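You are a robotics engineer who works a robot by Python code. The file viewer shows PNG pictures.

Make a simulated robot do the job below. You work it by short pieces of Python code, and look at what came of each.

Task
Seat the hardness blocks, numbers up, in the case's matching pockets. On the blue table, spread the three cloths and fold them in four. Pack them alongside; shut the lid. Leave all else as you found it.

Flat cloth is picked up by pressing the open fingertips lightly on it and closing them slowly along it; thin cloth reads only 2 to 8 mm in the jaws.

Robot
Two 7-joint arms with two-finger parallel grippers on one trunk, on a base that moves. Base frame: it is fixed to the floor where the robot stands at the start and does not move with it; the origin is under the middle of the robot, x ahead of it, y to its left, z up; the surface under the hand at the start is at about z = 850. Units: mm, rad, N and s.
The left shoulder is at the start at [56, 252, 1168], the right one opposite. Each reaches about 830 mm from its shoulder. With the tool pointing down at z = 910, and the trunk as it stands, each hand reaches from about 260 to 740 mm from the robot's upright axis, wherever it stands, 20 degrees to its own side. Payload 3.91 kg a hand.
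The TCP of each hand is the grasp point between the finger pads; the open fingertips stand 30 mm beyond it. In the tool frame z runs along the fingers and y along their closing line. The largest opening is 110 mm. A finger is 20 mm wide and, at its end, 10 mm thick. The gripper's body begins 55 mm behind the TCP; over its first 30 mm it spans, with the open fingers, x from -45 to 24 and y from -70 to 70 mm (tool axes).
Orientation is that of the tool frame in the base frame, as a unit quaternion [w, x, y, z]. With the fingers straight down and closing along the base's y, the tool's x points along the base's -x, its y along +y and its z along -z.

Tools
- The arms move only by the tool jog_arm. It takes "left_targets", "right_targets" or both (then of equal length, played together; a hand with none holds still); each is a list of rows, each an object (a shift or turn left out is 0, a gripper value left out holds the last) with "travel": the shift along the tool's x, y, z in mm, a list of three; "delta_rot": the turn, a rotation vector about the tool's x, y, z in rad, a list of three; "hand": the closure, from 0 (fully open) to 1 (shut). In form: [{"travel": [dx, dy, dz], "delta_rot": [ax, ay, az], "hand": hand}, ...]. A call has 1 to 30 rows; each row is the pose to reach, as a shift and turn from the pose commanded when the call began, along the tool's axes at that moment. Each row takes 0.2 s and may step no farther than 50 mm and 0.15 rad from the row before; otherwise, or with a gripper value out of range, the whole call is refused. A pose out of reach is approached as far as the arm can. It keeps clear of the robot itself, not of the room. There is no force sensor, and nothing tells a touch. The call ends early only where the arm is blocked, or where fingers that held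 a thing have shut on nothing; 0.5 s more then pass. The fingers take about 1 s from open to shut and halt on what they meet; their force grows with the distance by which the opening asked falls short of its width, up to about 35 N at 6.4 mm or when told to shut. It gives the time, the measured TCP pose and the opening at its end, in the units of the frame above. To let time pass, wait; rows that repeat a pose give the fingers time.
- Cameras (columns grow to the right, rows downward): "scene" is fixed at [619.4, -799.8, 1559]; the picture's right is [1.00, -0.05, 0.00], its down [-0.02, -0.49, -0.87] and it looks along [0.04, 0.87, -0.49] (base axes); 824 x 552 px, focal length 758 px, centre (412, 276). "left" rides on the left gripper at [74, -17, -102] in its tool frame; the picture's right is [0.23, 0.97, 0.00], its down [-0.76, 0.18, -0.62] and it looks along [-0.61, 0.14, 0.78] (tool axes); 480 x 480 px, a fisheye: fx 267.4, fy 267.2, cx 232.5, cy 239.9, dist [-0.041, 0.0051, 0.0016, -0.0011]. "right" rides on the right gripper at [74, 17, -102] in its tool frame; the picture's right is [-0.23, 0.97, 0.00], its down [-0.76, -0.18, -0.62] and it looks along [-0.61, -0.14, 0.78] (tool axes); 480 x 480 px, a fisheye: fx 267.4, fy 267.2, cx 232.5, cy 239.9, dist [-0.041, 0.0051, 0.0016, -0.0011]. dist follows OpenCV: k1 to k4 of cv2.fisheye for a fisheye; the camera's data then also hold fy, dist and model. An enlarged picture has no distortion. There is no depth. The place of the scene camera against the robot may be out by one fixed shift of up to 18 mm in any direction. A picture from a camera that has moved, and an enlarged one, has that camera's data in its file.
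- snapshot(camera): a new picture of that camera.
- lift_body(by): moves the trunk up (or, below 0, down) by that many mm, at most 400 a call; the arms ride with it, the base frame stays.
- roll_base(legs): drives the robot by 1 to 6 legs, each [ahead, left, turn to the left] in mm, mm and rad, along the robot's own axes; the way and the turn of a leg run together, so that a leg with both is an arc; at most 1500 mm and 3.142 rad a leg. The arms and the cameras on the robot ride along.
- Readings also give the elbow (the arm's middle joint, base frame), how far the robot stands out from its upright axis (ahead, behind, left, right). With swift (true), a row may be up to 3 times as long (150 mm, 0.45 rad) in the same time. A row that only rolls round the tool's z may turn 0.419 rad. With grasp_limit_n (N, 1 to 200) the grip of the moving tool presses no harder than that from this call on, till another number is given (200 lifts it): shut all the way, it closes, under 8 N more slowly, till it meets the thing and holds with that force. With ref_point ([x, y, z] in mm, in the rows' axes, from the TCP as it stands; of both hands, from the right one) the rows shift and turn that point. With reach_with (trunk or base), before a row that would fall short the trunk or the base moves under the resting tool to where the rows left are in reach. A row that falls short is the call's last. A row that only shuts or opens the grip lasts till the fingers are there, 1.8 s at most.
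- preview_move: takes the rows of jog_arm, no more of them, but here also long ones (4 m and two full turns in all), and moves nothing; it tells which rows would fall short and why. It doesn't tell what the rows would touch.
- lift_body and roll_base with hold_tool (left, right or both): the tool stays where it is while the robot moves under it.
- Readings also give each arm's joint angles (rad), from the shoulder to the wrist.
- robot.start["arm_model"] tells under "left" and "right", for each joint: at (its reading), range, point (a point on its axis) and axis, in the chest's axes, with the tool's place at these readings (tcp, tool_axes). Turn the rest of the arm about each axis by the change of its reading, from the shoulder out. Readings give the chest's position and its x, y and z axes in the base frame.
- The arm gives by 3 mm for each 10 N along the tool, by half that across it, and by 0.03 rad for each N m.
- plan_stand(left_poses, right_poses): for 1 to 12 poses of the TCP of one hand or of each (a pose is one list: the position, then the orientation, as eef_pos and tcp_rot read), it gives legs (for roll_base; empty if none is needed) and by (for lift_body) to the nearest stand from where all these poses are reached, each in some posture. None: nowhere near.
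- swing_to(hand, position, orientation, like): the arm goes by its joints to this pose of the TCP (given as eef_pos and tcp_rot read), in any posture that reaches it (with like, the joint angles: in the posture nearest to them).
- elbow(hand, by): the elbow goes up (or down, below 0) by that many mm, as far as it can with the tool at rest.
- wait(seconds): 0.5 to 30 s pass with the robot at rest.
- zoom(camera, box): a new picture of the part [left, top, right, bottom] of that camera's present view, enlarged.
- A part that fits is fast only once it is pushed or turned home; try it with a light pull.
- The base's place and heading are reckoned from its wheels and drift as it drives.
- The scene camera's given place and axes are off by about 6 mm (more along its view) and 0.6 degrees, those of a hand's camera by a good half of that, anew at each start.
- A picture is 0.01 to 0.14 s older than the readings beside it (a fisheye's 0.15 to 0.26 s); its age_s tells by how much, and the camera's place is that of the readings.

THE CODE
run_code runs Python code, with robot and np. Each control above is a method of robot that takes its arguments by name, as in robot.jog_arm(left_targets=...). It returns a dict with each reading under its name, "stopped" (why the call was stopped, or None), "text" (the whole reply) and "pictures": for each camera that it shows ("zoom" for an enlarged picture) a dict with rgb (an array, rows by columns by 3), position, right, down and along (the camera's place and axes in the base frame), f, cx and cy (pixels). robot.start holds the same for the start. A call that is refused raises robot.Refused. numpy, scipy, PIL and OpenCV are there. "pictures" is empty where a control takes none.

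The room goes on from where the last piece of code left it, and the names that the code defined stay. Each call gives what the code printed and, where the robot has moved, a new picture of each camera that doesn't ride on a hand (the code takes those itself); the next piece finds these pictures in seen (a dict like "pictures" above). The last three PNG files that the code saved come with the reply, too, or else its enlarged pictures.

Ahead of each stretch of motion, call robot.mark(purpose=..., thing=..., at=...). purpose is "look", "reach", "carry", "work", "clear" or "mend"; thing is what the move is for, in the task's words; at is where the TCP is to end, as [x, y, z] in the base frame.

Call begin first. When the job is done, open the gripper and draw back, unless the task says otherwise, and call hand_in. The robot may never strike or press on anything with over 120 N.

Request:
begin()

```text
The code runs in /workdir/runs/start0.
t: 0.0
left_eef_pos: [285.7, 88.9, 1246.9]
left_tcp_rot: [0.0, -0.001, 1.0, -0.006]
left_grip_width: 110.0
left_joint angles: [2.649, 0.513, -1.349, 2.032, 2.347, -1.742, 1.662]
left_elbow: [291.0, 389.9, 1360.8]
right_eef_pos: [390.8, -189.2, 1151.4]
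right_tcp_rot: [0.0, 0.003, 1.0, 0.002]
right_grip_width: 110.0
right_joint angles: [2.459, 0.808, -1.566, 2.056, -1.114, 1.717, -1.852]
right_elbow: [280.1, -471.9, 1283.0]
trunk travel left (down, up): [-428.0, 86.0]
robot x, y, heading: [-1.2, -1.8, 0.004]
stands out: [440.0, 280.0, 450.0, 530.0]
chest position: [37.4, 0.1, 1175.5]
chest axes: [[0.9159, 0.0, -0.4014], [0.0, 1.0, 0.0], [0.4014, 0.0, 0.9159]]
at 0 s; pictures: scene
```

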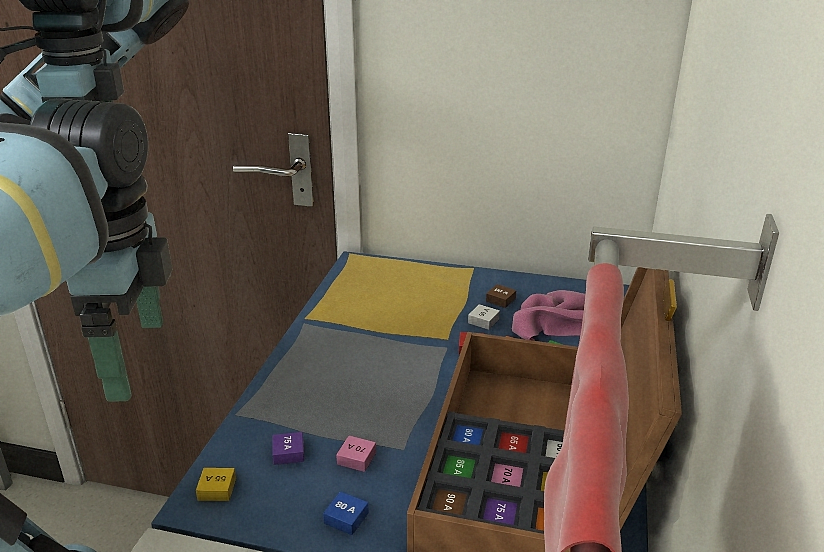

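```python
from PIL import Image
import json
print({k:v for k,v in robot.start.items() if k not in('pictures',)})
for k,v in robot.start['pictures'].items():
    print(k,{a:b for a,b in v.items() if a!='rgb'})
for c in ['left','right']:
    r=robot.snapshot(camera=c)
    p=r['pictures'][c]
    print({a:b for a,b in p.items() if a!='rgb'})
    Image.fromarray(p['rgb']).resize((960,960),Image.LANCZOS).save(f'{c}.png')
```

```text
{'stopped': None, 'text': 't: 0.0\nleft_eef_pos: [285.7, 88.9, 1246.9]\nleft_tcp_rot: [0.0, -0.001, 1.0, -0.006]\nleft_grip_width: 110.0\nleft_joint angles: [2.649, 0.513, -1.349, 2.032, 2.347, -1.742, 1.662]\nleft_elbow: [291.0, 389.9, 1360.8]\nright_eef_pos: [390.8, -189.2, 1151.4]\nright_tcp_rot: [0.0, 0.003, 1.0, 0.002]\nright_grip_width: 110.0\nright_joint angles: [2.459, 0.808, -1.566, 2.056, -1.114, 1.717, -1.852]\nright_elbow: [280.1, -471.9, 1283.0]\ntrunk travel left (down, up): [-428.0, 86.0]\nrobot x, y, heading: [-1.2, -1.8, 0.004]\nstands out: [440.0, 280.0, 450.0, 530.0]\nchest position: [37.4, 0.1, 1175.5]\nchest axes: [[0.9159, 0.0, -0.4014], [0.0, 1.0, 0.0], [0.4014, 0.0, 0.9159]]', 't': 0.0, 'left_eef_pos': [285.7, 88.9, 1246.9], 'left_tcp_rot': [0.0, -0.001, 1.0, -0.006], 'left_grip_width': 110.0, 'left_joint angles': [2.649, 0.513, -1.349, 2.032, 2.347, -1.742, 1.662], 'left_elbow': [291.0, 389.9, 1360.8], 'right_eef_pos': [390.8, -189.2, 1151.4], 'right_tcp_rot': [0.0, 0.003, 1.0, 0.002], 'right_grip_width': 110.0, 'right_joint angles': [2.459, 0.808, -1.566, 2.056, -1.114, 1.717, -1.852], 'right_elbow': [280.1, -471.9, 1283.0], 'trunk travel left (down, up)': [-428.0, 86.0], 'robot x, y, heading': [-1.2, -1.8, 0.004], 'stands out': [440.0, 280.0, 450.0, 530.0], 'chest position': [37.4, 0.1, 1175.5], 'chest axes': [[0.9159, 0.0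, -0.4014], [0.0, 1.0, 0.0], [0.4014, 0.0, 0.9159]], 'arm_model': {'left': {'at': [2.64924, 0.51348, -1.34914, 2.03121, 2.34712, -1.74114, 1.66225], 'range': [[-1.15192, 2.96706], [-0.40143, 2.56563], [-2.56563, 2.56563], [0.03491, 2.51327], [-2.86234, 2.86234], [-2.00713, 2.00713], [-3.00197, 3.00197]], 'point': [[20.0, 182.0, 0.0], [20.0, 252.0, 0.0], [61.1, 301.0, 76.6], [158.0, 390.0, 271.2], [154.4, 295.6, 311.7], [122.3, 91.0, 338.9], [144.4, 90.3, 288.6]], 'axis': [[0.0, -1.0, 0.0], [-0.8813, 0.0, 0.4726], [-0.4117, -0.4912, -0.7676], [0.9107, -0.1915, -0.3659], [0.1535, 0.9795, -0.1304], [-0.9117, 0.0895, -0.4011], [-0.4017, 0.0118, 0.9157]], 'slides': [False, False, False, False, False, False, False], 'tcp': [198.7, 88.7, 165.0], 'tool_axes': [[-0.9158, -0.0018, -0.4017], [0.0031, 0.9999, -0.0116], [0.4017, -0.0118, -0.9157]]}, 'right': {'at': [2.45865, 0.80774, -1.56591, 2.056, -1.11369, 1.71671, -1.85179], 'range': [[-1.15192, 2.96706], [-0.40143, 2.56563], [-2.56563, 2.56563], [0.03491, 2.51327], [-2.86234, 2.86234], [-2.00713, 2.00713], [-3.00197, 3.00197]], 'point': [[20.0, -182.0, 0.0], [20.0, -252.0, 0.0], [63.5, -324.2, 53.5], [178.7, -471.8, 195.3], [216.0, -388.1, 241.9], [257.1, -190.0, 293.8], [279.1, -189.8, 243.5]], 'axis': [[0.0, -1.0, 0.0], [0.7757, 0.0, -0.6311], [0.4361, -0.7228, 0.5361], [-0.7779, -0.0034, 0.6283], [0.1967, 0.9484, 0.2487], [-0.8788, 0.283, -0.3841], [0.4014, 0.0036, -0.9159]], 'slides': [False, False, False, False, False, False, False], 'tcp': [333.3, -189.3, 119.8], 'tool_axes': [[-0.9159, 0.0059, -0.4014], [0.004, 1.0, 0.0056], [0.4014, 0.0036, -0.9159]]}}}
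scene {'position': array([ 619.4, -799.8, 1559. ]), 'right': array([ 0.9988, -0.048 ,  0.    ]), 'down': array([-0.0237, -0.4933, -0.8695]), 'along': array([ 0.0417,  0.8685, -0.4938]), 'f': 758.3, 'cx': 412.0, 'cy': 276.0, 'age_s': 0.109}
right {'position': array([ 316.6, -172. , 1253.2]), 'right': array([0.2321, 0.9727, 0.0036]), 'down': array([ 0.7607, -0.1838,  0.6226]), 'along': array([ 0.6062, -0.1418, -0.7826]), 'f': 267.4, 'cx': 232.5, 'cy': 239.9, 'fy': 267.2, 'dist': array([-0.041 ,  0.0051,  0.0016, -0.0011]), 'model': 'fisheye', 'age_s': 0.227}
left {'position': array([ 211.4,   73. , 1349.5]), 'right': array([-0.23  ,  0.9731, -0.0114]), 'down': array([0.761 , 0.1871, 0.6212]), 'along': array([ 0.6066,  0.1342, -0.7836]), 'f': 267.4, 'cx': 232.5, 'cy': 239.9, 'fy': 267.2, 'dist': array([-0.041 ,  0.0051,  0.0016, -0.0011]), 'model': 'fisheye', 'age_s': 0.23}
{'position': array([ 211.4,   73. , 1349.5]), 'right': array([-0.23  ,  0.9731, -0.0114]), 'down': array([0.761 , 0.1871, 0.6212]), 'along': array([ 0.6066,  0.1342, -0.7836]), 'f': 267.4, 'cx': 232.5, 'cy': 239.9, 'fy': 267.2, 'dist': array([-0.041 ,  0.0051,  0.0016, -0.0011]), 'model': 'fisheye', 'age_s': 0.23}
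{'position': array([ 316.6, -172. , 1253.2]), 'right': array([0.2321, 0.9727, 0.0036]), 'down': array([ 0.7607, -0.1838,  0.6226]), 'along': array([ 0.6062, -0.1418, -0.7826]), 'f': 267.4, 'cx': 232.5, 'cy': 239.9, 'fy': 267.2, 'dist': array([-0.041 ,  0.0051,  0.0016, -0.0011]), 'model': 'fisheye', 'age_s': 0.227}
at 0 s; pictures: left.png, right.png
```

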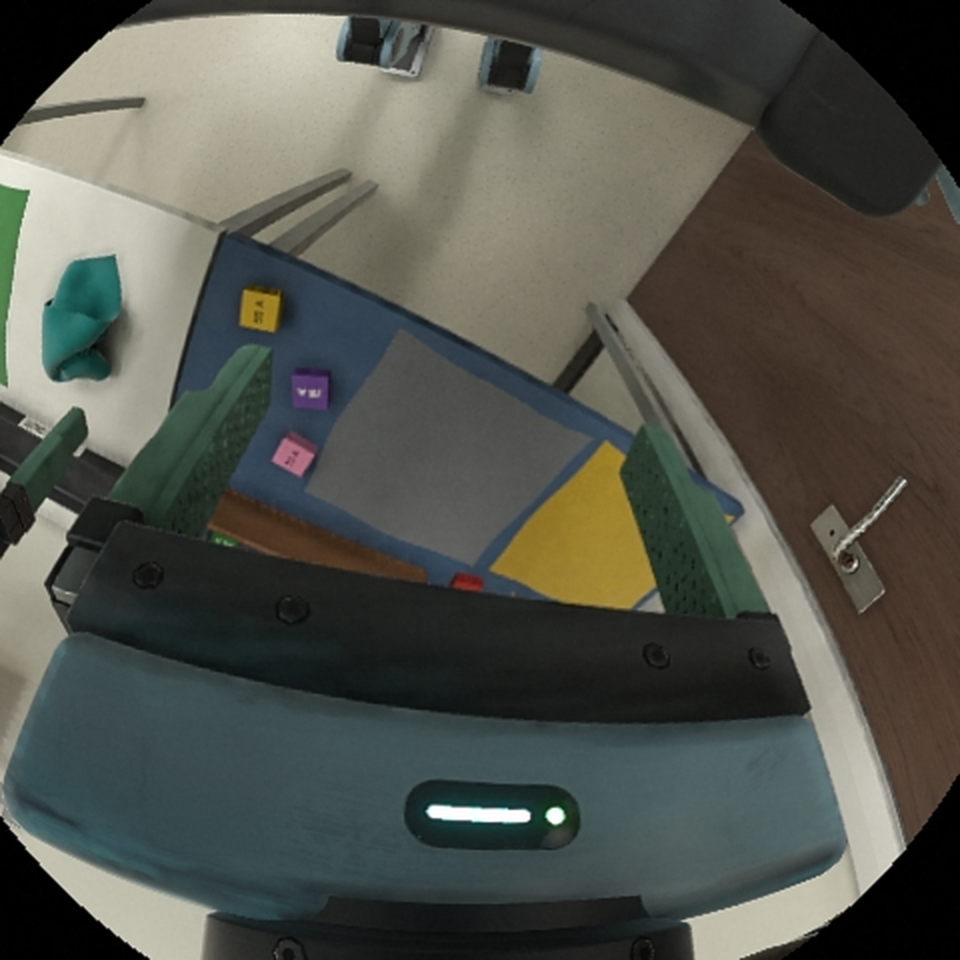

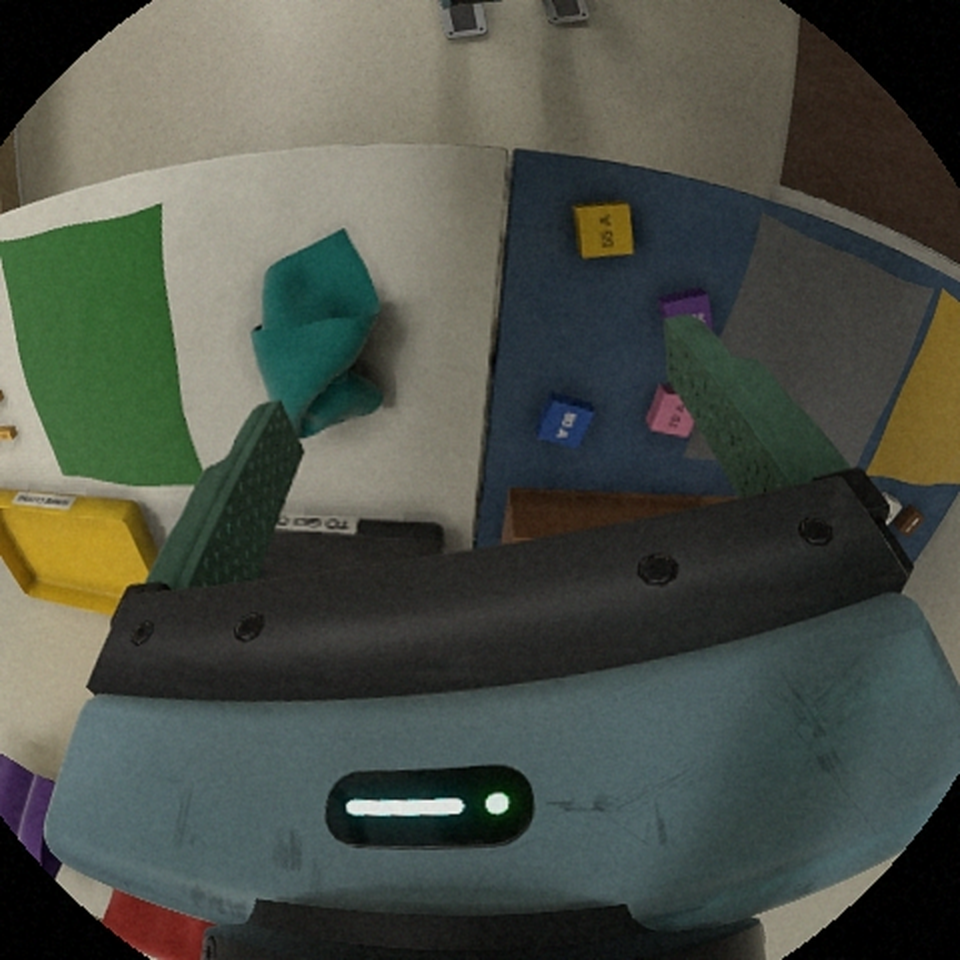

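```python
def Z(cam,box,name):
    r=robot.zoom(camera=cam,box=box)
    p=r['pictures']['zoom']
    Image.fromarray(p['rgb']).save(name)
    print(name,p['rgb'].shape,{a:b for a,b in p.items() if a!='rgb'})
    return p
z1=Z('scene',[400,380,620,552],'z1.png')
z2=Z('scene',[430,240,700,420],'z2.png')
z3=Z('scene',[150,380,420,552],'z3.png')
```

```text
z1.png (552, 824, 3) {'position': array([ 619.4, -799.8, 1559. ]), 'right': array([ 0.9988, -0.048 ,  0.    ]), 'down': array([-0.0237, -0.4933, -0.8695]), 'along': array([ 0.0417,  0.8685, -0.4938]), 'f': 2433.6, 'cx': 97.5, 'cy': -333.8, 'age_s': 0.109}
z2.png (552, 824, 3) {'position': array([ 619.4, -799.8, 1559. ]), 'right': array([ 0.9988, -0.048 ,  0.    ]), 'down': array([-0.0237, -0.4933, -0.8695]), 'along': array([ 0.0417,  0.8685, -0.4938]), 'f': 2314.2, 'cx': -54.9, 'cy': 111.2, 'age_s': 0.109}
z3.png (552, 824, 3) {'position': array([ 619.4, -799.8, 1559. ]), 'right': array([ 0.9988, -0.048 ,  0.    ]), 'down': array([-0.0237, -0.4933, -0.8695]), 'along': array([ 0.0417,  0.8685, -0.4938]), 'f': 2314.2, 'cx': 799.6, 'cy': -290.3, 'age_s': 0.109}
at 0 s; pictures: z1.png, z2.png, z3.png
```

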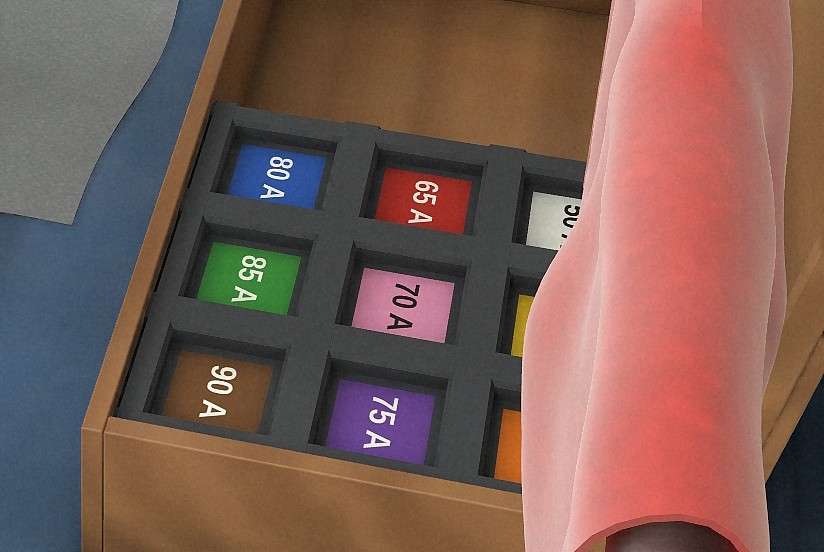

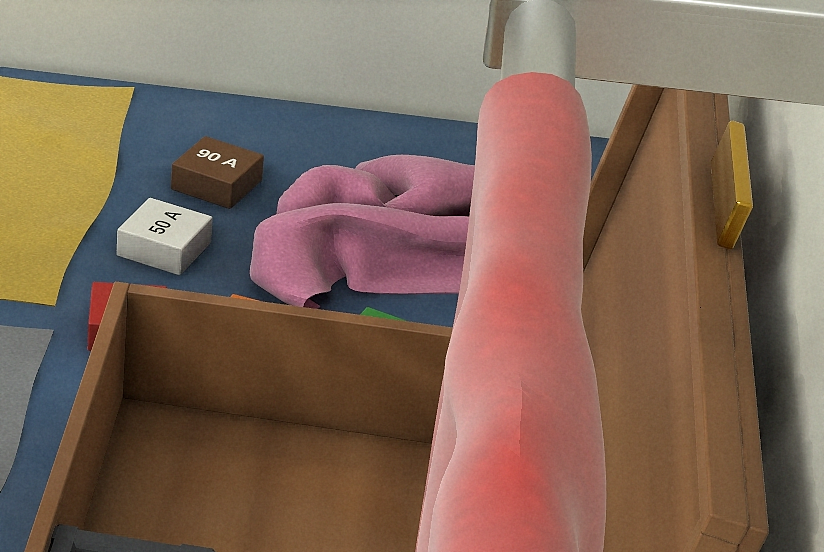

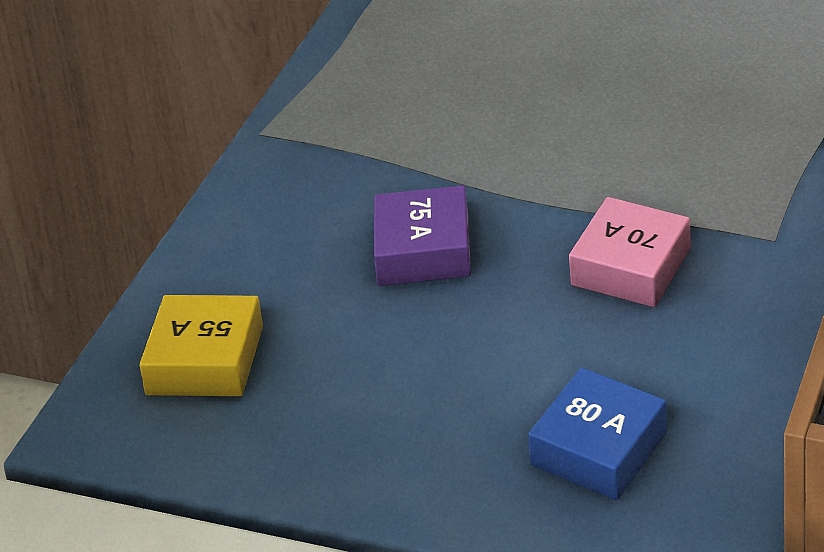

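```python
import cv2
from scipy.spatial.transform import Rotation as Rot
def ray(p,u,v):
    if p.get('model')=='fisheye':
        x=(u-p['cx'])/p['f']; y=(v-p['cy'])/p['fy']
        td=np.hypot(x,y); k=p['dist']; t=td
        for _ in range(20):
            t=td/(1+k[0]*t**2+k[1]*t**4+k[2]*t**6+k[3]*t**8)
        s=np.sin(t)/td if td>1e-9 else 1
        d=x*s*p['right']+y*s*p['down']+np.cos(t)*p['along']
    else:
        d=(u-p['cx'])/p['f']*p['right']+(v-p['cy'])/p['f']*p['down']+p['along']
    return d/np.linalg.norm(d)
def bp(p,u,v,z):
    d=ray(p,u,v); o=np.array(p['position'])
    return o+d*(z-o[2])/d[2]
def proj(p,P):
    P=np.atleast_2d(np.array(P,float))-p['position']
    x=P@p['right'];y=P@p['down'];z=P@p['along']
    if p.get('model')=='fisheye':
        r=np.hypot(x,y)+1e-12;t=np.arctan2(r,z);k=p['dist']
        td=t*(1+k[0]*t**2+k[1]*t**4+k[2]*t**6+k[3]*t**8)
        return np.stack([p['cx']+p['f']*td*x/r,p['cy']+p['fy']*td*y/r],1)
    return np.stack([p['cx']+p['f']*x/z,p['cy']+p['f']*y/z],1)
def tri(obs):
    A=np.zeros((3,3));b=np.zeros(3)
    for p,u,v in obs:
        d=ray(p,u,v);M=np.eye(3)-np.outer(d,d);A+=M;b+=M@p['position']
    X=np.linalg.solve(A,b)
    res=[np.linalg.norm(np.cross(X-p['position'],ray(p,u,v))) for p,u,v in obs]
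    return X.round(1),np.round(res,1)
def snap(c): return robot.snapshot(camera=c)['pictures'][c]
def ortho(p,z,x0,x1,y0,y1,s=2,name=None,grid=50):
    # top view: picture up = +x, picture left = +y
    xs=np.arange(x1,x0,-1/s); ys=np.arange(y1,y0,-1/s)
    X,Y=np.meshgrid(xs,ys,indexing='ij')
    P=np.stack([X.ravel(),Y.ravel(),np.full(X.size,z)],1)
    uv=proj(p,P).astype(np.float32)
    im=cv2.remap(p['rgb'],uv[:,0].reshape(X.shape),uv[:,1].reshape(X.shape),cv2.INTER_CUBIC)
    im=np.ascontiguousarray(im)
    if grid:
        ov=im.copy()
        for x in np.arange(np.ceil(x0/grid)*grid,x1,grid):
            r=int(round((x1-x)*s)); cv2.line(ov,(0,r),(im.shape[1],r),(255,255,255),1); cv2.putText(im,str(int(x)),(2,r-2),0,0.4,(255,255,0),1);cv2.putText(ov,str(int(x)),(2,r-2),0,0.4,(255,255,0),1)
        for y in np.arange(np.ceil(y0/grid)*grid,y1,grid):
            c=int(round((y1-y)*s)); cv2.line(ov,(c,0),(c,im.shape[0]),(255,255,255),1); cv2.putText(im,str(int(y)),(c+2,12),0,0.4,(255,255,0),1);cv2.putText(ov,str(int(y)),(c+2,12),0,0.4,(255,255,0),1)
        im=cv2.addWeighted(im,0.75,ov,0.25,0)
    if name: Image.fromarray(im).save(name)
    return im
S0=snap('scene');L0=snap('left');R0=snap('right')
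# table corner near right
print('corner',tri([(S0,152,526),(L0,224/2,232/2),(R0,514/2,150/2)]))
print('yellow blk',tri([(S0,216,478),(L0,259/2,311/2),(R0,606/2,231/2)]))
print('grey corner',tri([(S0,235,414),(L0,402/2,329/2),(R0,763/2,212/2)]))
print('grey corner2',tri([(S0,303,324),(L0,594/2,437/2),(R0,935/2,289/2)]))
print('grey corner3',tri([(S0,404,449),(L0,304/2,490/2),(R0,684/2,456/2)]))
print('grey corner4',tri([(S0,447,347),(L0,472/2,565/2)]))
print('table far corner',tri([(S0,345,252),(L0,742/2,510/2)]))
print('case corner',tri([(S0,407,513),(L0,209/2,522/2),(R0,503/2,540/2)]))
_=ortho(S0,850,250,1100,-400,650,1,'o1.png')
_=ortho(L0,850,250,1100,-400,650,1,'o2.png')
_=ortho(R0,850,250,1100,-700,350,1,'o3.png')
```

```text
corner (array([ 343.2, -143.8,  854.6]), array([4.2, 4.4, 3.3]))
yellow blk (array([412.9, -91.2, 877.6]), array([4.7, 6.1, 2.7]))
grey corner (array([412.9,  50.9, 861.3]), array([5.1, 7. , 2.5]))
grey corner2 (array([489.9, 279.6, 862.6]), array([5.1, 4.4, 2. ]))
grey corner3 (array([646.6, -31.5, 859.7]), array([3. , 5.3, 3.8]))
grey corner4 (array([724.9, 197.5, 862.4]), array([2.8, 2.8]))
table far corner (array([551. , 534.6, 859.4]), array([0.8, 0.8]))
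case corner (array([ 662.4, -182.9,  910.6]), array([21. , 46.7, 34.2]))
at 0 s; pictures: o1.png, o2.png, o3.png
```

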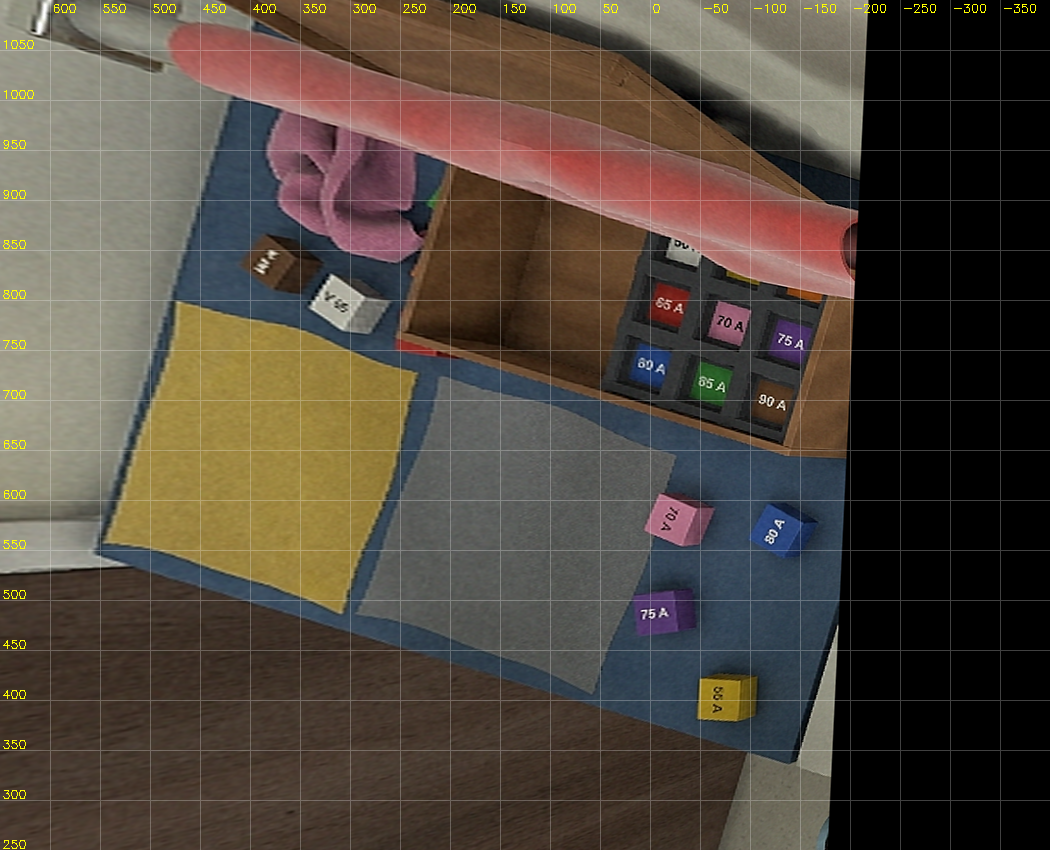

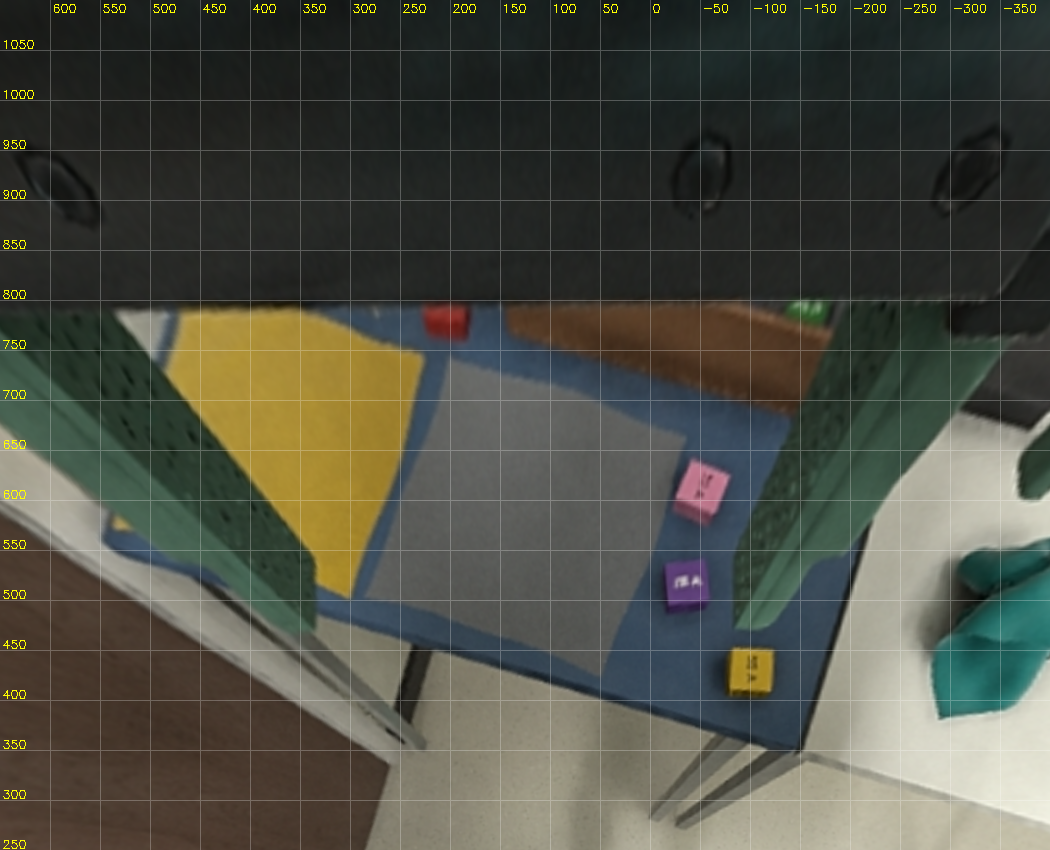

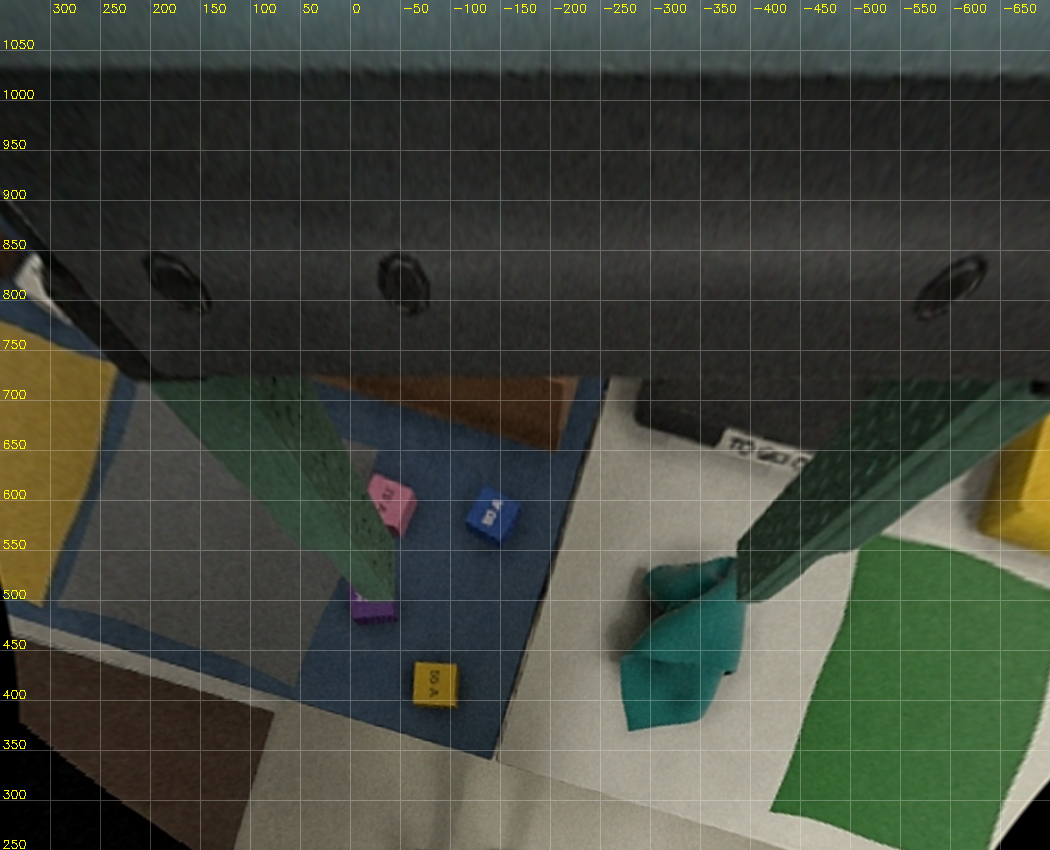

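```python
TH=np.radians(-17.0); TO=np.array([343.,-144.,0])
U=np.array([np.cos(TH),np.sin(TH),0]);V=np.array([-np.sin(TH),np.cos(TH),0]);ZZ=np.array([0,0,1.])
def toT(P):
    P=np.array(P,float)-TO; return np.array([P@U,P@V,P[2]])
def frT(q): return TO+q[0]*U+q[1]*V+q[2]*ZZ
def bpl(p,u,v,n,c):
    # plane n.(P-TO)=c
    d=ray(p,u,v);o=np.array(p['position']);t=(c-n@(o-TO))/(n@d);return o+t*d
np.set_printoptions(precision=1,suppress=True,linewidth=160)
print('scene cam',toT(S0['position']),'robot',toT([0,0,0]))
for nm,(u,v) in dict(nr=(152,526),fl=(345,252),bl=(628,283),b1=(648,550),b2=(650,480)).items():
    print(nm,toT(bp(S0,u,v,855)))
for u,v in[(690,0),(653,230)]:
    print('wallcorner',toT(bpl(S0,u,v,V,725)))
for uw in (600,620,640):
    a=toT(bpl(S0,763,262,U,uw));print('plate',a)
    print(' rail end',toT(bpl(S0,605,246,V,a[1])), 'rail near',toT(bp(S0,585,548,a[2])))
z1=Z('scene',[560,180,824,360],'z1.png')
z2=Z('scene',[520,330,824,552],'z2.png')
z3=Z('left',[170,230,300,320],'z3.png')
```

```text
scene cam [ 456.1 -546.3 1559. ] robot [-370.1   37.4    0. ]
nr [ -0.6  -4.6 855. ]
fl [ -2.2 716.1 855. ]
bl [544.6 728.1 855. ]
b1 [570.6 104.  855. ]
b2 [574.9 219.1 855. ]
wallcorner [ 567.5  725.  1355.4]
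wallcorner [572.  725.  968.8]
plate [ 600.    51.9 1263. ]
 rail end [ 474.1   51.9 1261.7] rail near [ 474.7 -279.2 1263. ]
plate [ 620.   135.  1221.9]
 rail end [ 476.6  135.  1220.4] rail near [ 477.3 -242.1 1221.9]
plate [ 640.   218.1 1180.8]
 rail end [ 479.1  218.1 1179.1] rail near [ 479.8 -204.9 1180.8]
z1.png (552, 824, 3) {'position': array([ 619.4, -799.8, 1559. ]), 'right': array([ 1., -0.,  0.]), 'down': array([-0. , -0.5, -0.9]), 'along': array([ 0. ,  0.9, -0.5]), 'f': 2325.5, 'cx': -439.5, 'cy': 294.4, 'age_s': 0.109}
z2.png (552, 824, 3) {'position': array([ 619.4, -799.8, 1559. ]), 'right': array([ 1., -0.,  0.]), 'down': array([-0. , -0.5, -0.9]), 'along': array([ 0. ,  0.9, -0.5]), 'f': 1885.5, 'cx': -200.4, 'cy': -134.3, 'age_s': 0.109}
z3.png (480, 480, 3) {'position': array([ 211.4,   73. , 1349.5]), 'right': array([-0.2,  1. , -0. ]), 'down': array([0.8, 0.2, 0.6]), 'along': array([ 0.6,  0.1, -0.8]), 'f': 931.0, 'cx': 230.2, 'cy': 109.4, 'age_s': 0.23}
at 0 s; pictures: z1.png, z2.png, z3.png
```

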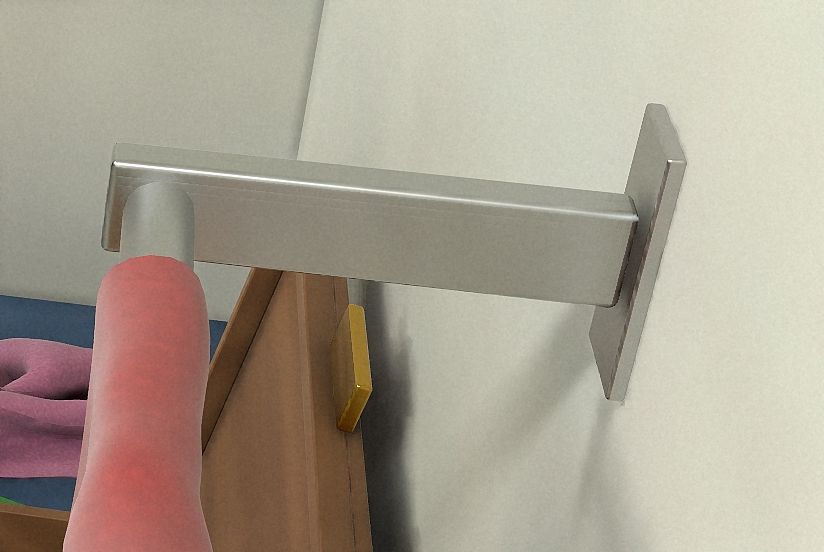

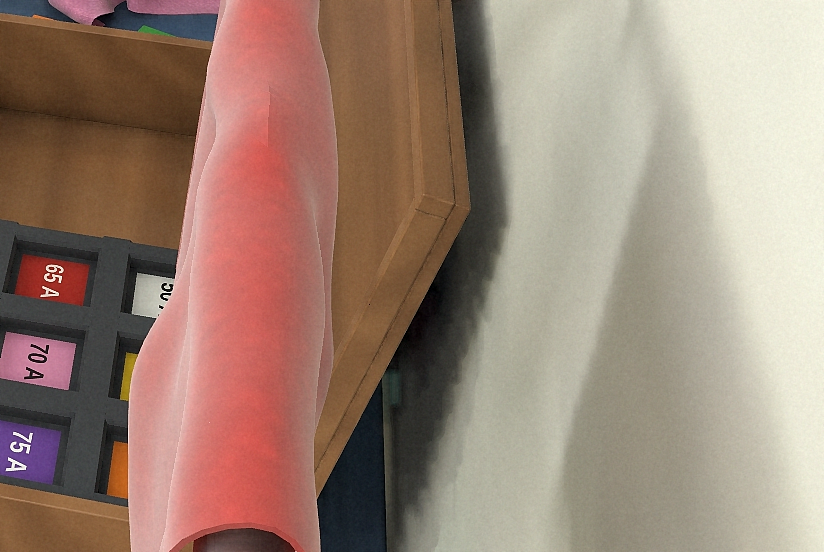

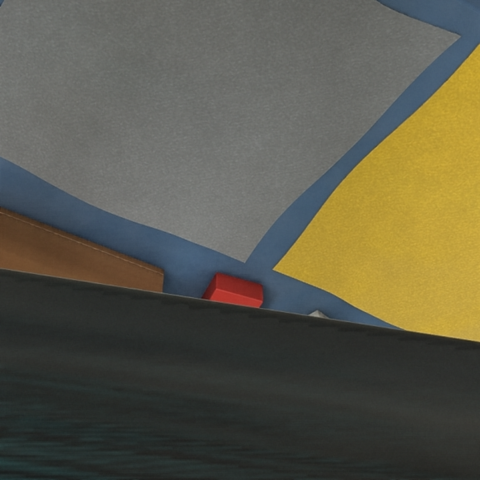

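```python
np.set_printoptions(precision=2,suppress=True,linewidth=160)
z1=Z('left',[140,0,300,100],'z1.png')
z2=Z('right',[180,0,340,100],'z2.png')
for z in (0,100,200,300):
    print(z,bp(L0,385/2,70/2,z),bp(L0,510/2,92/2,z),bp(R0,465/2,38/2,z),bp(R0,567/2,22/2,z))
print('handle tip',toT(tri([(S0,234,169),(L0,903/2,480/2)])[0]),'root',toT(tri([(S0,299,165),(L0,848/2,562/2)])[0]))
print('case top corners',[toT(bp(S0,u,v,z)) for z in (925,935,945) for (u,v) in ((407,513),(467,333))])
print(tri([(S0,467,333),(L0,428/2,572/2)]),tri([(S0,407,513),(L0,209/2,522/2)]),tri([(S0,407,513),(R0,503/2,535/2)]))
```

```text
z1.png (480, 480, 3) {'position': array([ 211.4,   73. , 1349.5]), 'right': array([-0.23,  0.97, -0.01]), 'down': array([0.76, 0.19, 0.62]), 'along': array([ 0.61,  0.13, -0.78]), 'f': 506.6, 'cx': 281.8, 'cy': 754.2, 'age_s': 0.23}
z2.png (480, 480, 3) {'position': array([ 316.6, -172. , 1253.2]), 'right': array([0.23, 0.97, 0.  ]), 'down': array([ 0.76, -0.18,  0.62]), 'along': array([ 0.61, -0.14, -0.78]), 'f': 496.9, 'cx': 148.2, 'cy': 756.0, 'age_s': 0.227}
0 [  98.65 -163.51    0.  ] [ 95.04 138.7    0.  ] [  99.19 -115.54    0.  ] [ 95.63 114.4    0.  ]
100 [ 107.   -145.99  100.  ] [103.66 133.83 100.  ] [ 116.53 -120.05  100.  ] [113.26  91.55 100.  ]
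200 [ 115.36 -128.46  200.  ] [112.28 128.96 200.  ] [ 133.88 -124.55  200.  ] [130.89  68.69 200.  ]
300 [ 123.71 -110.94  300.  ] [120.9  124.09 300.  ] [ 151.23 -129.06  300.  ] [148.53  45.84 300.  ]
handle tip [-199.04  673.95 1030.4 ] root [ -88.08  721.79 1029.7 ]
case top corners [array([304.97,  26.35, 925.  ]), array([303.43, 388.65, 925.  ]), array([307.35,  17.32, 935.  ]), array([305.84, 373.9 , 935.  ]), array([309.73,   8.28, 945.  ]), array([308.24, 359.16, 945.  ])]
(array([738.5, 147.7, 901.4]), array([18.1, 18.1])) (array([ 664.3, -157.9,  902.7]), array([29.7, 29.7])) (array([ 640.3, -212.1,  925.9]), array([3.1, 3.1]))
at 0 s; pictures: z1.png, z2.png
```

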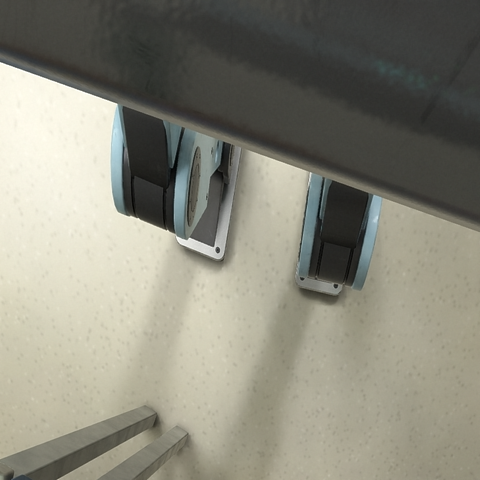

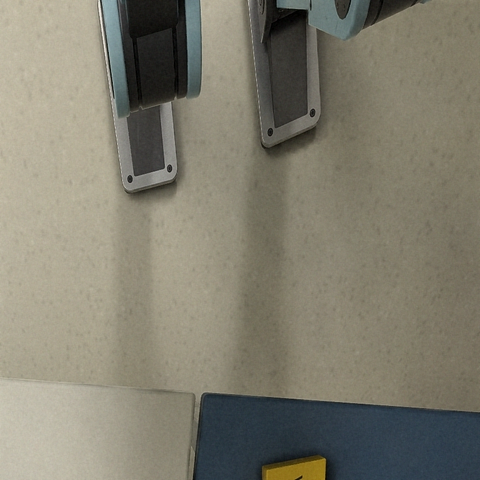

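```python
AM=robot.start['arm_model']
st=dict(robot.start)
def q2R(q): return Rot.from_quat([q[1],q[2],q[3],q[0]]).as_matrix()
def R2q(R):
    q=Rot.from_matrix(R).as_quat(); return [float(q[3]),float(q[0]),float(q[1]),float(q[2])]
def fk_chest(h,q):
    m=AM[h];R=np.eye(3);t=np.zeros(3);pts=[];axs=[]
    for i in range(7):
        a=np.array(m['axis'][i]);a=a/np.linalg.norm(a);p=np.array(m['point'][i])
        pts.append(R@p+t);axs.append(R@a)
        Ri=Rot.from_rotvec(a*(q[i]-m['at'][i])).as_matrix()
        t=t+R@(p-Ri@p);R=R@Ri
    return R@np.array(m['tcp'])+t,R@np.array(m['tool_axes']).T,np.array(pts),np.array(axs)
def chest(s=None):
    s=s or st
    return np.array(s['chest position']),np.array(s['chest axes']).T
def fk(h,q,ch=None):
    c,C=ch or chest()
    p,R,pts,axs=fk_chest(h,q)
    return c+C@p,C@R,c+pts@C.T,axs@C.T
print(fk('left',st['left_joint angles'])[:3])
print(fk_chest('left',np.zeros(7)))
def Rtool(yaw=0,lean=0,roll=0):
    # yaw (deg, relative to table axes), lean: fingers point forward by this (deg), roll: fingers point to the left
    R0=np.array([[-1,0,0],[0,1,0],[0,0,-1.]]).T
    return Rot.from_euler('z',TH+np.radians(yaw)).as_matrix()@Rot.from_euler('x',np.radians(roll)).as_matrix()@Rot.from_euler('y',-np.radians(lean)).as_matrix()@R0
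print(Rtool(17,20))
def pose(t,yaw=0,lean=0,roll=0): return [float(x) for x in frT(t)]+R2q(Rtool(yaw,lean,roll))
for lean in (0,20):
    r=robot.plan_stand(right_poses=[pose([480,50,905],0,lean),pose([480,180,905],0,lean),pose([60,70,890],0,lean)],left_poses=[pose([480,180,905],0,lean),pose([400,580,890],0,lean),pose([40,690,885],0,0),pose([40,450,885],0,0)])
    print(r)
```

```text
(array([ 285.45,   88.91, 1246.63]), array([[-1.  , -0.  ,  0.  ],
       [-0.  ,  1.  , -0.01],
       [-0.  , -0.01, -1.  ]]), array([[  55.72,  182.1 , 1167.47],
       [  55.72,  252.1 , 1167.47],
       [ 124.14,  301.06, 1221.13],
       [ 291.07,  389.95, 1360.46],
       [ 303.93,  295.51, 1398.93],
       [ 285.25,   90.9 , 1436.57],
       [ 285.31,   90.29, 1381.63]]))
(array([  20.01,  251.95, -829.91]), array([[-1.,  0., -0.],
       [ 0.,  1., -0.],
       [ 0., -0., -1.]]), array([[  20.  ,  182.  ,    0.  ],
       [  20.  ,  252.  ,    0.  ],
       [  19.99,  251.98,  -99.79],
       [  49.95,  251.98, -332.77],
       [  19.92,  252.  , -431.07],
       [  19.89,  251.94, -639.95],
       [  19.94,  251.97, -694.9 ]]), array([[ 0., -1.,  0.],
       [ 1.,  0.,  0.],
       [-0.,  0.,  1.],
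       [-0., -1.,  0.],
       [ 0.,  0.,  1.],
       [-0., -1.,  0.],
       [ 0.,  0.,  1.]]))
[[-0.94  0.    0.34]
 [ 0.    1.    0.  ]
 [-0.34  0.   -0.94]]
{'stopped': None, 'text': 'legs: None\nby: None', 'legs': None, 'by': None, 'pictures': {}}
{'stopped': None, 'text': 'legs: None\nby: None', 'legs': None, 'by': None, 'pictures': {}}
at 0 s; pictures: scene
```

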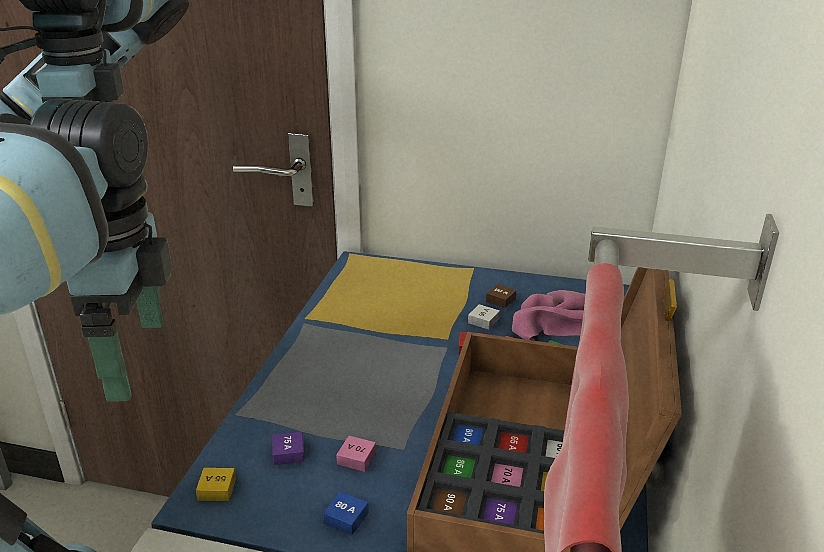

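```python
def ps(**k):
    r=robot.plan_stand(**k); return r['legs'],r['by']
for lean in (0,20):
    print(lean,'R',ps(right_poses=[pose([480,50,905],0,lean),pose([480,180,905],0,lean),pose([60,70,890],0,lean)]))
    print(lean,'L',ps(left_poses=[pose([480,180,905],0,lean),pose([400,580,890],0,lean)]))
    print(lean,'LR',ps(left_poses=[pose([480,180,905],0,lean),pose([400,580,890],0,lean)],right_poses=[pose([480,50,905],0,lean),pose([480,180,905],0,lean),pose([60,70,890],0,lean)]))
    print(lean,'cloth',ps(left_poses=[pose([40,690,885],0,lean),pose([260,690,885],0,lean)],right_poses=[pose([40,470,885],0,lean),pose([260,470,885],0,lean)]))
def orthoT(p,z,u0,u1,v0,v1,s=2,name=None,grid=50):
    us=np.arange(u1,u0,-1/s); vs=np.arange(v1,v0,-1/s)
    A,B=np.meshgrid(us,vs,indexing='ij')
    P=TO+A.reshape(-1,1)*U+B.reshape(-1,1)*V+z*ZZ
    uv=proj(p,P).astype(np.float32)
    im=cv2.remap(p['rgb'],uv[:,0].reshape(A.shape),uv[:,1].reshape(A.shape),cv2.INTER_CUBIC)
    im=np.ascontiguousarray(im)
    if grid:
        ov=im.copy()
        for x in np.arange(np.ceil(u0/grid)*grid,u1,grid):
            r=int(round((u1-x)*s)); cv2.line(ov,(0,r),(im.shape[1],r),(255,255,255),1)
            for I in (im,ov): cv2.putText(I,str(int(x)),(2,r-2),0,0.4,(255,255,0),1)
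        for y in np.arange(np.ceil(v0/grid)*grid,v1,grid):
            c=int(round((v1-y)*s)); cv2.line(ov,(c,0),(c,im.shape[0]),(255,255,255),1)
            for I in (im,ov): cv2.putText(I,str(int(y)),(c+2,12),0,0.4,(255,255,0),1)
        im=cv2.addWeighted(im,0.75,ov,0.25,0)
    if name: Image.fromarray(im).save(name)
    return im
zA=Z('scene',[400,400,600,552],'z1.png')
_=orthoT(zA,880,280,520,0,260,4,'o1.png',20)
```

```text
0 R ([[225.0, 225.0, 0.0], [0.0, 0.0, 1.047]], 0.0)
0 L ([[150.0, 75.0, 0.0], [0.0, 0.0, -1.047]], -100.0)
0 LR (None, None)
0 cloth ([[225.0, 225.0, 0.0]], 0.0)
20 R ([[225.0, 225.0, 0.0], [0.0, 0.0, 1.047]], 0.0)
20 L ([[150.0, 75.0, 0.0], [0.0, 0.0, -1.047]], 0.0)
20 LR (None, None)
20 cloth ([[225.0, 225.0, 0.0]], 0.0)
z1.png (552, 824, 3) {'position': array([ 619.4, -799.8, 1559. ]), 'right': array([ 1.  , -0.05,  0.  ]), 'down': array([-0.02, -0.49, -0.87]), 'along': array([ 0.04,  0.87, -0.49]), 'f': 2753.8, 'cx': 92.4, 'cy': -450.3, 'age_s': 0.109}
at 0 s; pictures: scene, z1.png, o1.png
```

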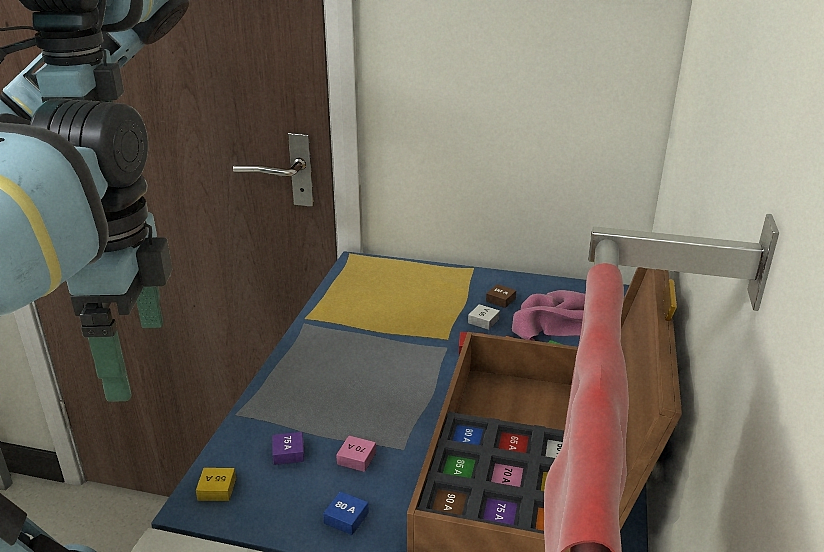

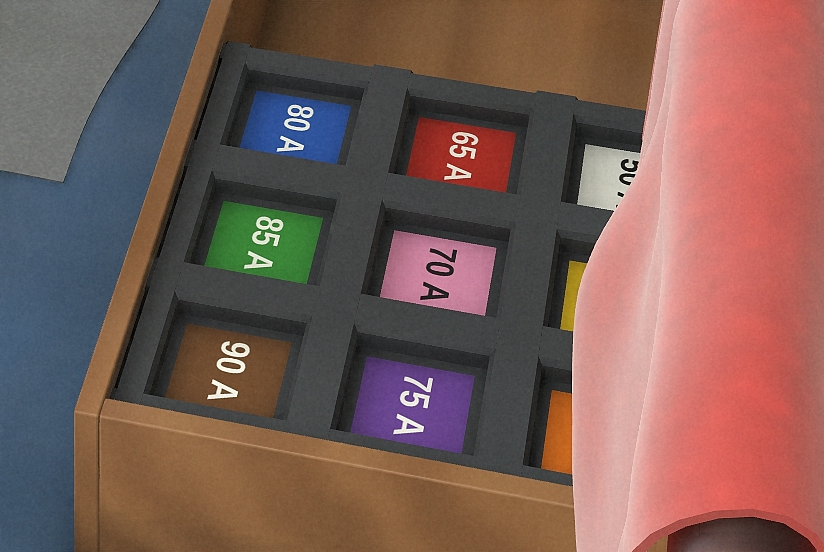

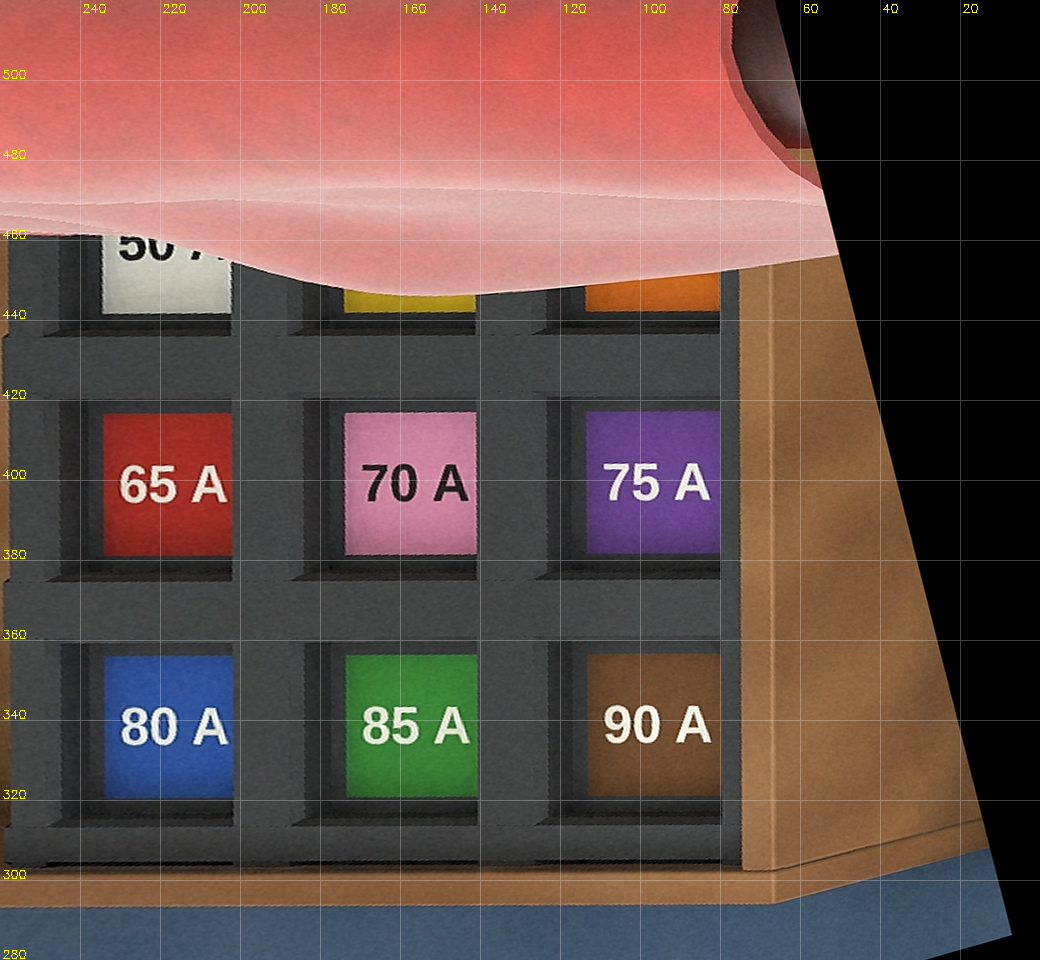

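```python
r=robot.preview_move(left_targets=[{"travel":[-150,0,250]}])
print(r)
r=robot.preview_move(left_targets=[{"travel":[-550,0,300]}])
print(r)
r=robot.preview_move(right_targets=[{"travel":[-400,0,220]}])
print(r)
import inspect
print([m for m in dir(robot) if not m.startswith('_')])
```

```text
{'stopped': None, 'text': 'every row is in reach', 'every row is in reach': '', 'pictures': {}}
{'stopped': None, 'text': 'left hand would fall short: row 1 (row 1: the arm is stretched; short by 183.0 mm and 0.0 rad; no clear posture reaches the last pose from here; it does with the base 200.0 mm ahead and 0.0 to the left and the trunk moved by -150.0; with reach_with the robot looks for a place from which the rows are in reach)', 'left hand would fall short': 'row 1 (row 1: the arm is stretched; short by 183.0 mm and 0.0 rad; no clear posture reaches the last pose from here; it does with the base 200.0 mm ahead and 0.0 to the left and the trunk moved by -150.0; with reach_with the robot looks for a place from which the rows are in reach)', 'pictures': {}}
{'stopped': None, 'text': 'right hand would fall short: row 1 (row 1: the arm is stretched; short by 109.0 mm and 0.0 rad; no clear posture reaches the last pose from here; it does with the base 200.0 mm ahead and 0.0 to the left; with reach_with the robot looks for a place from which the rows are in reach)', 'right hand would fall short': 'row 1 (row 1: the arm is stretched; short by 109.0 mm and 0.0 rad; no clear posture reaches the last pose from here; it does with the base 200.0 mm ahead and 0.0 to the left; with reach_with the robot looks for a place from which the rows are in reach)', 'pictures': {}}
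['Refused', 'start']
at 0 s; pictures: scene
```

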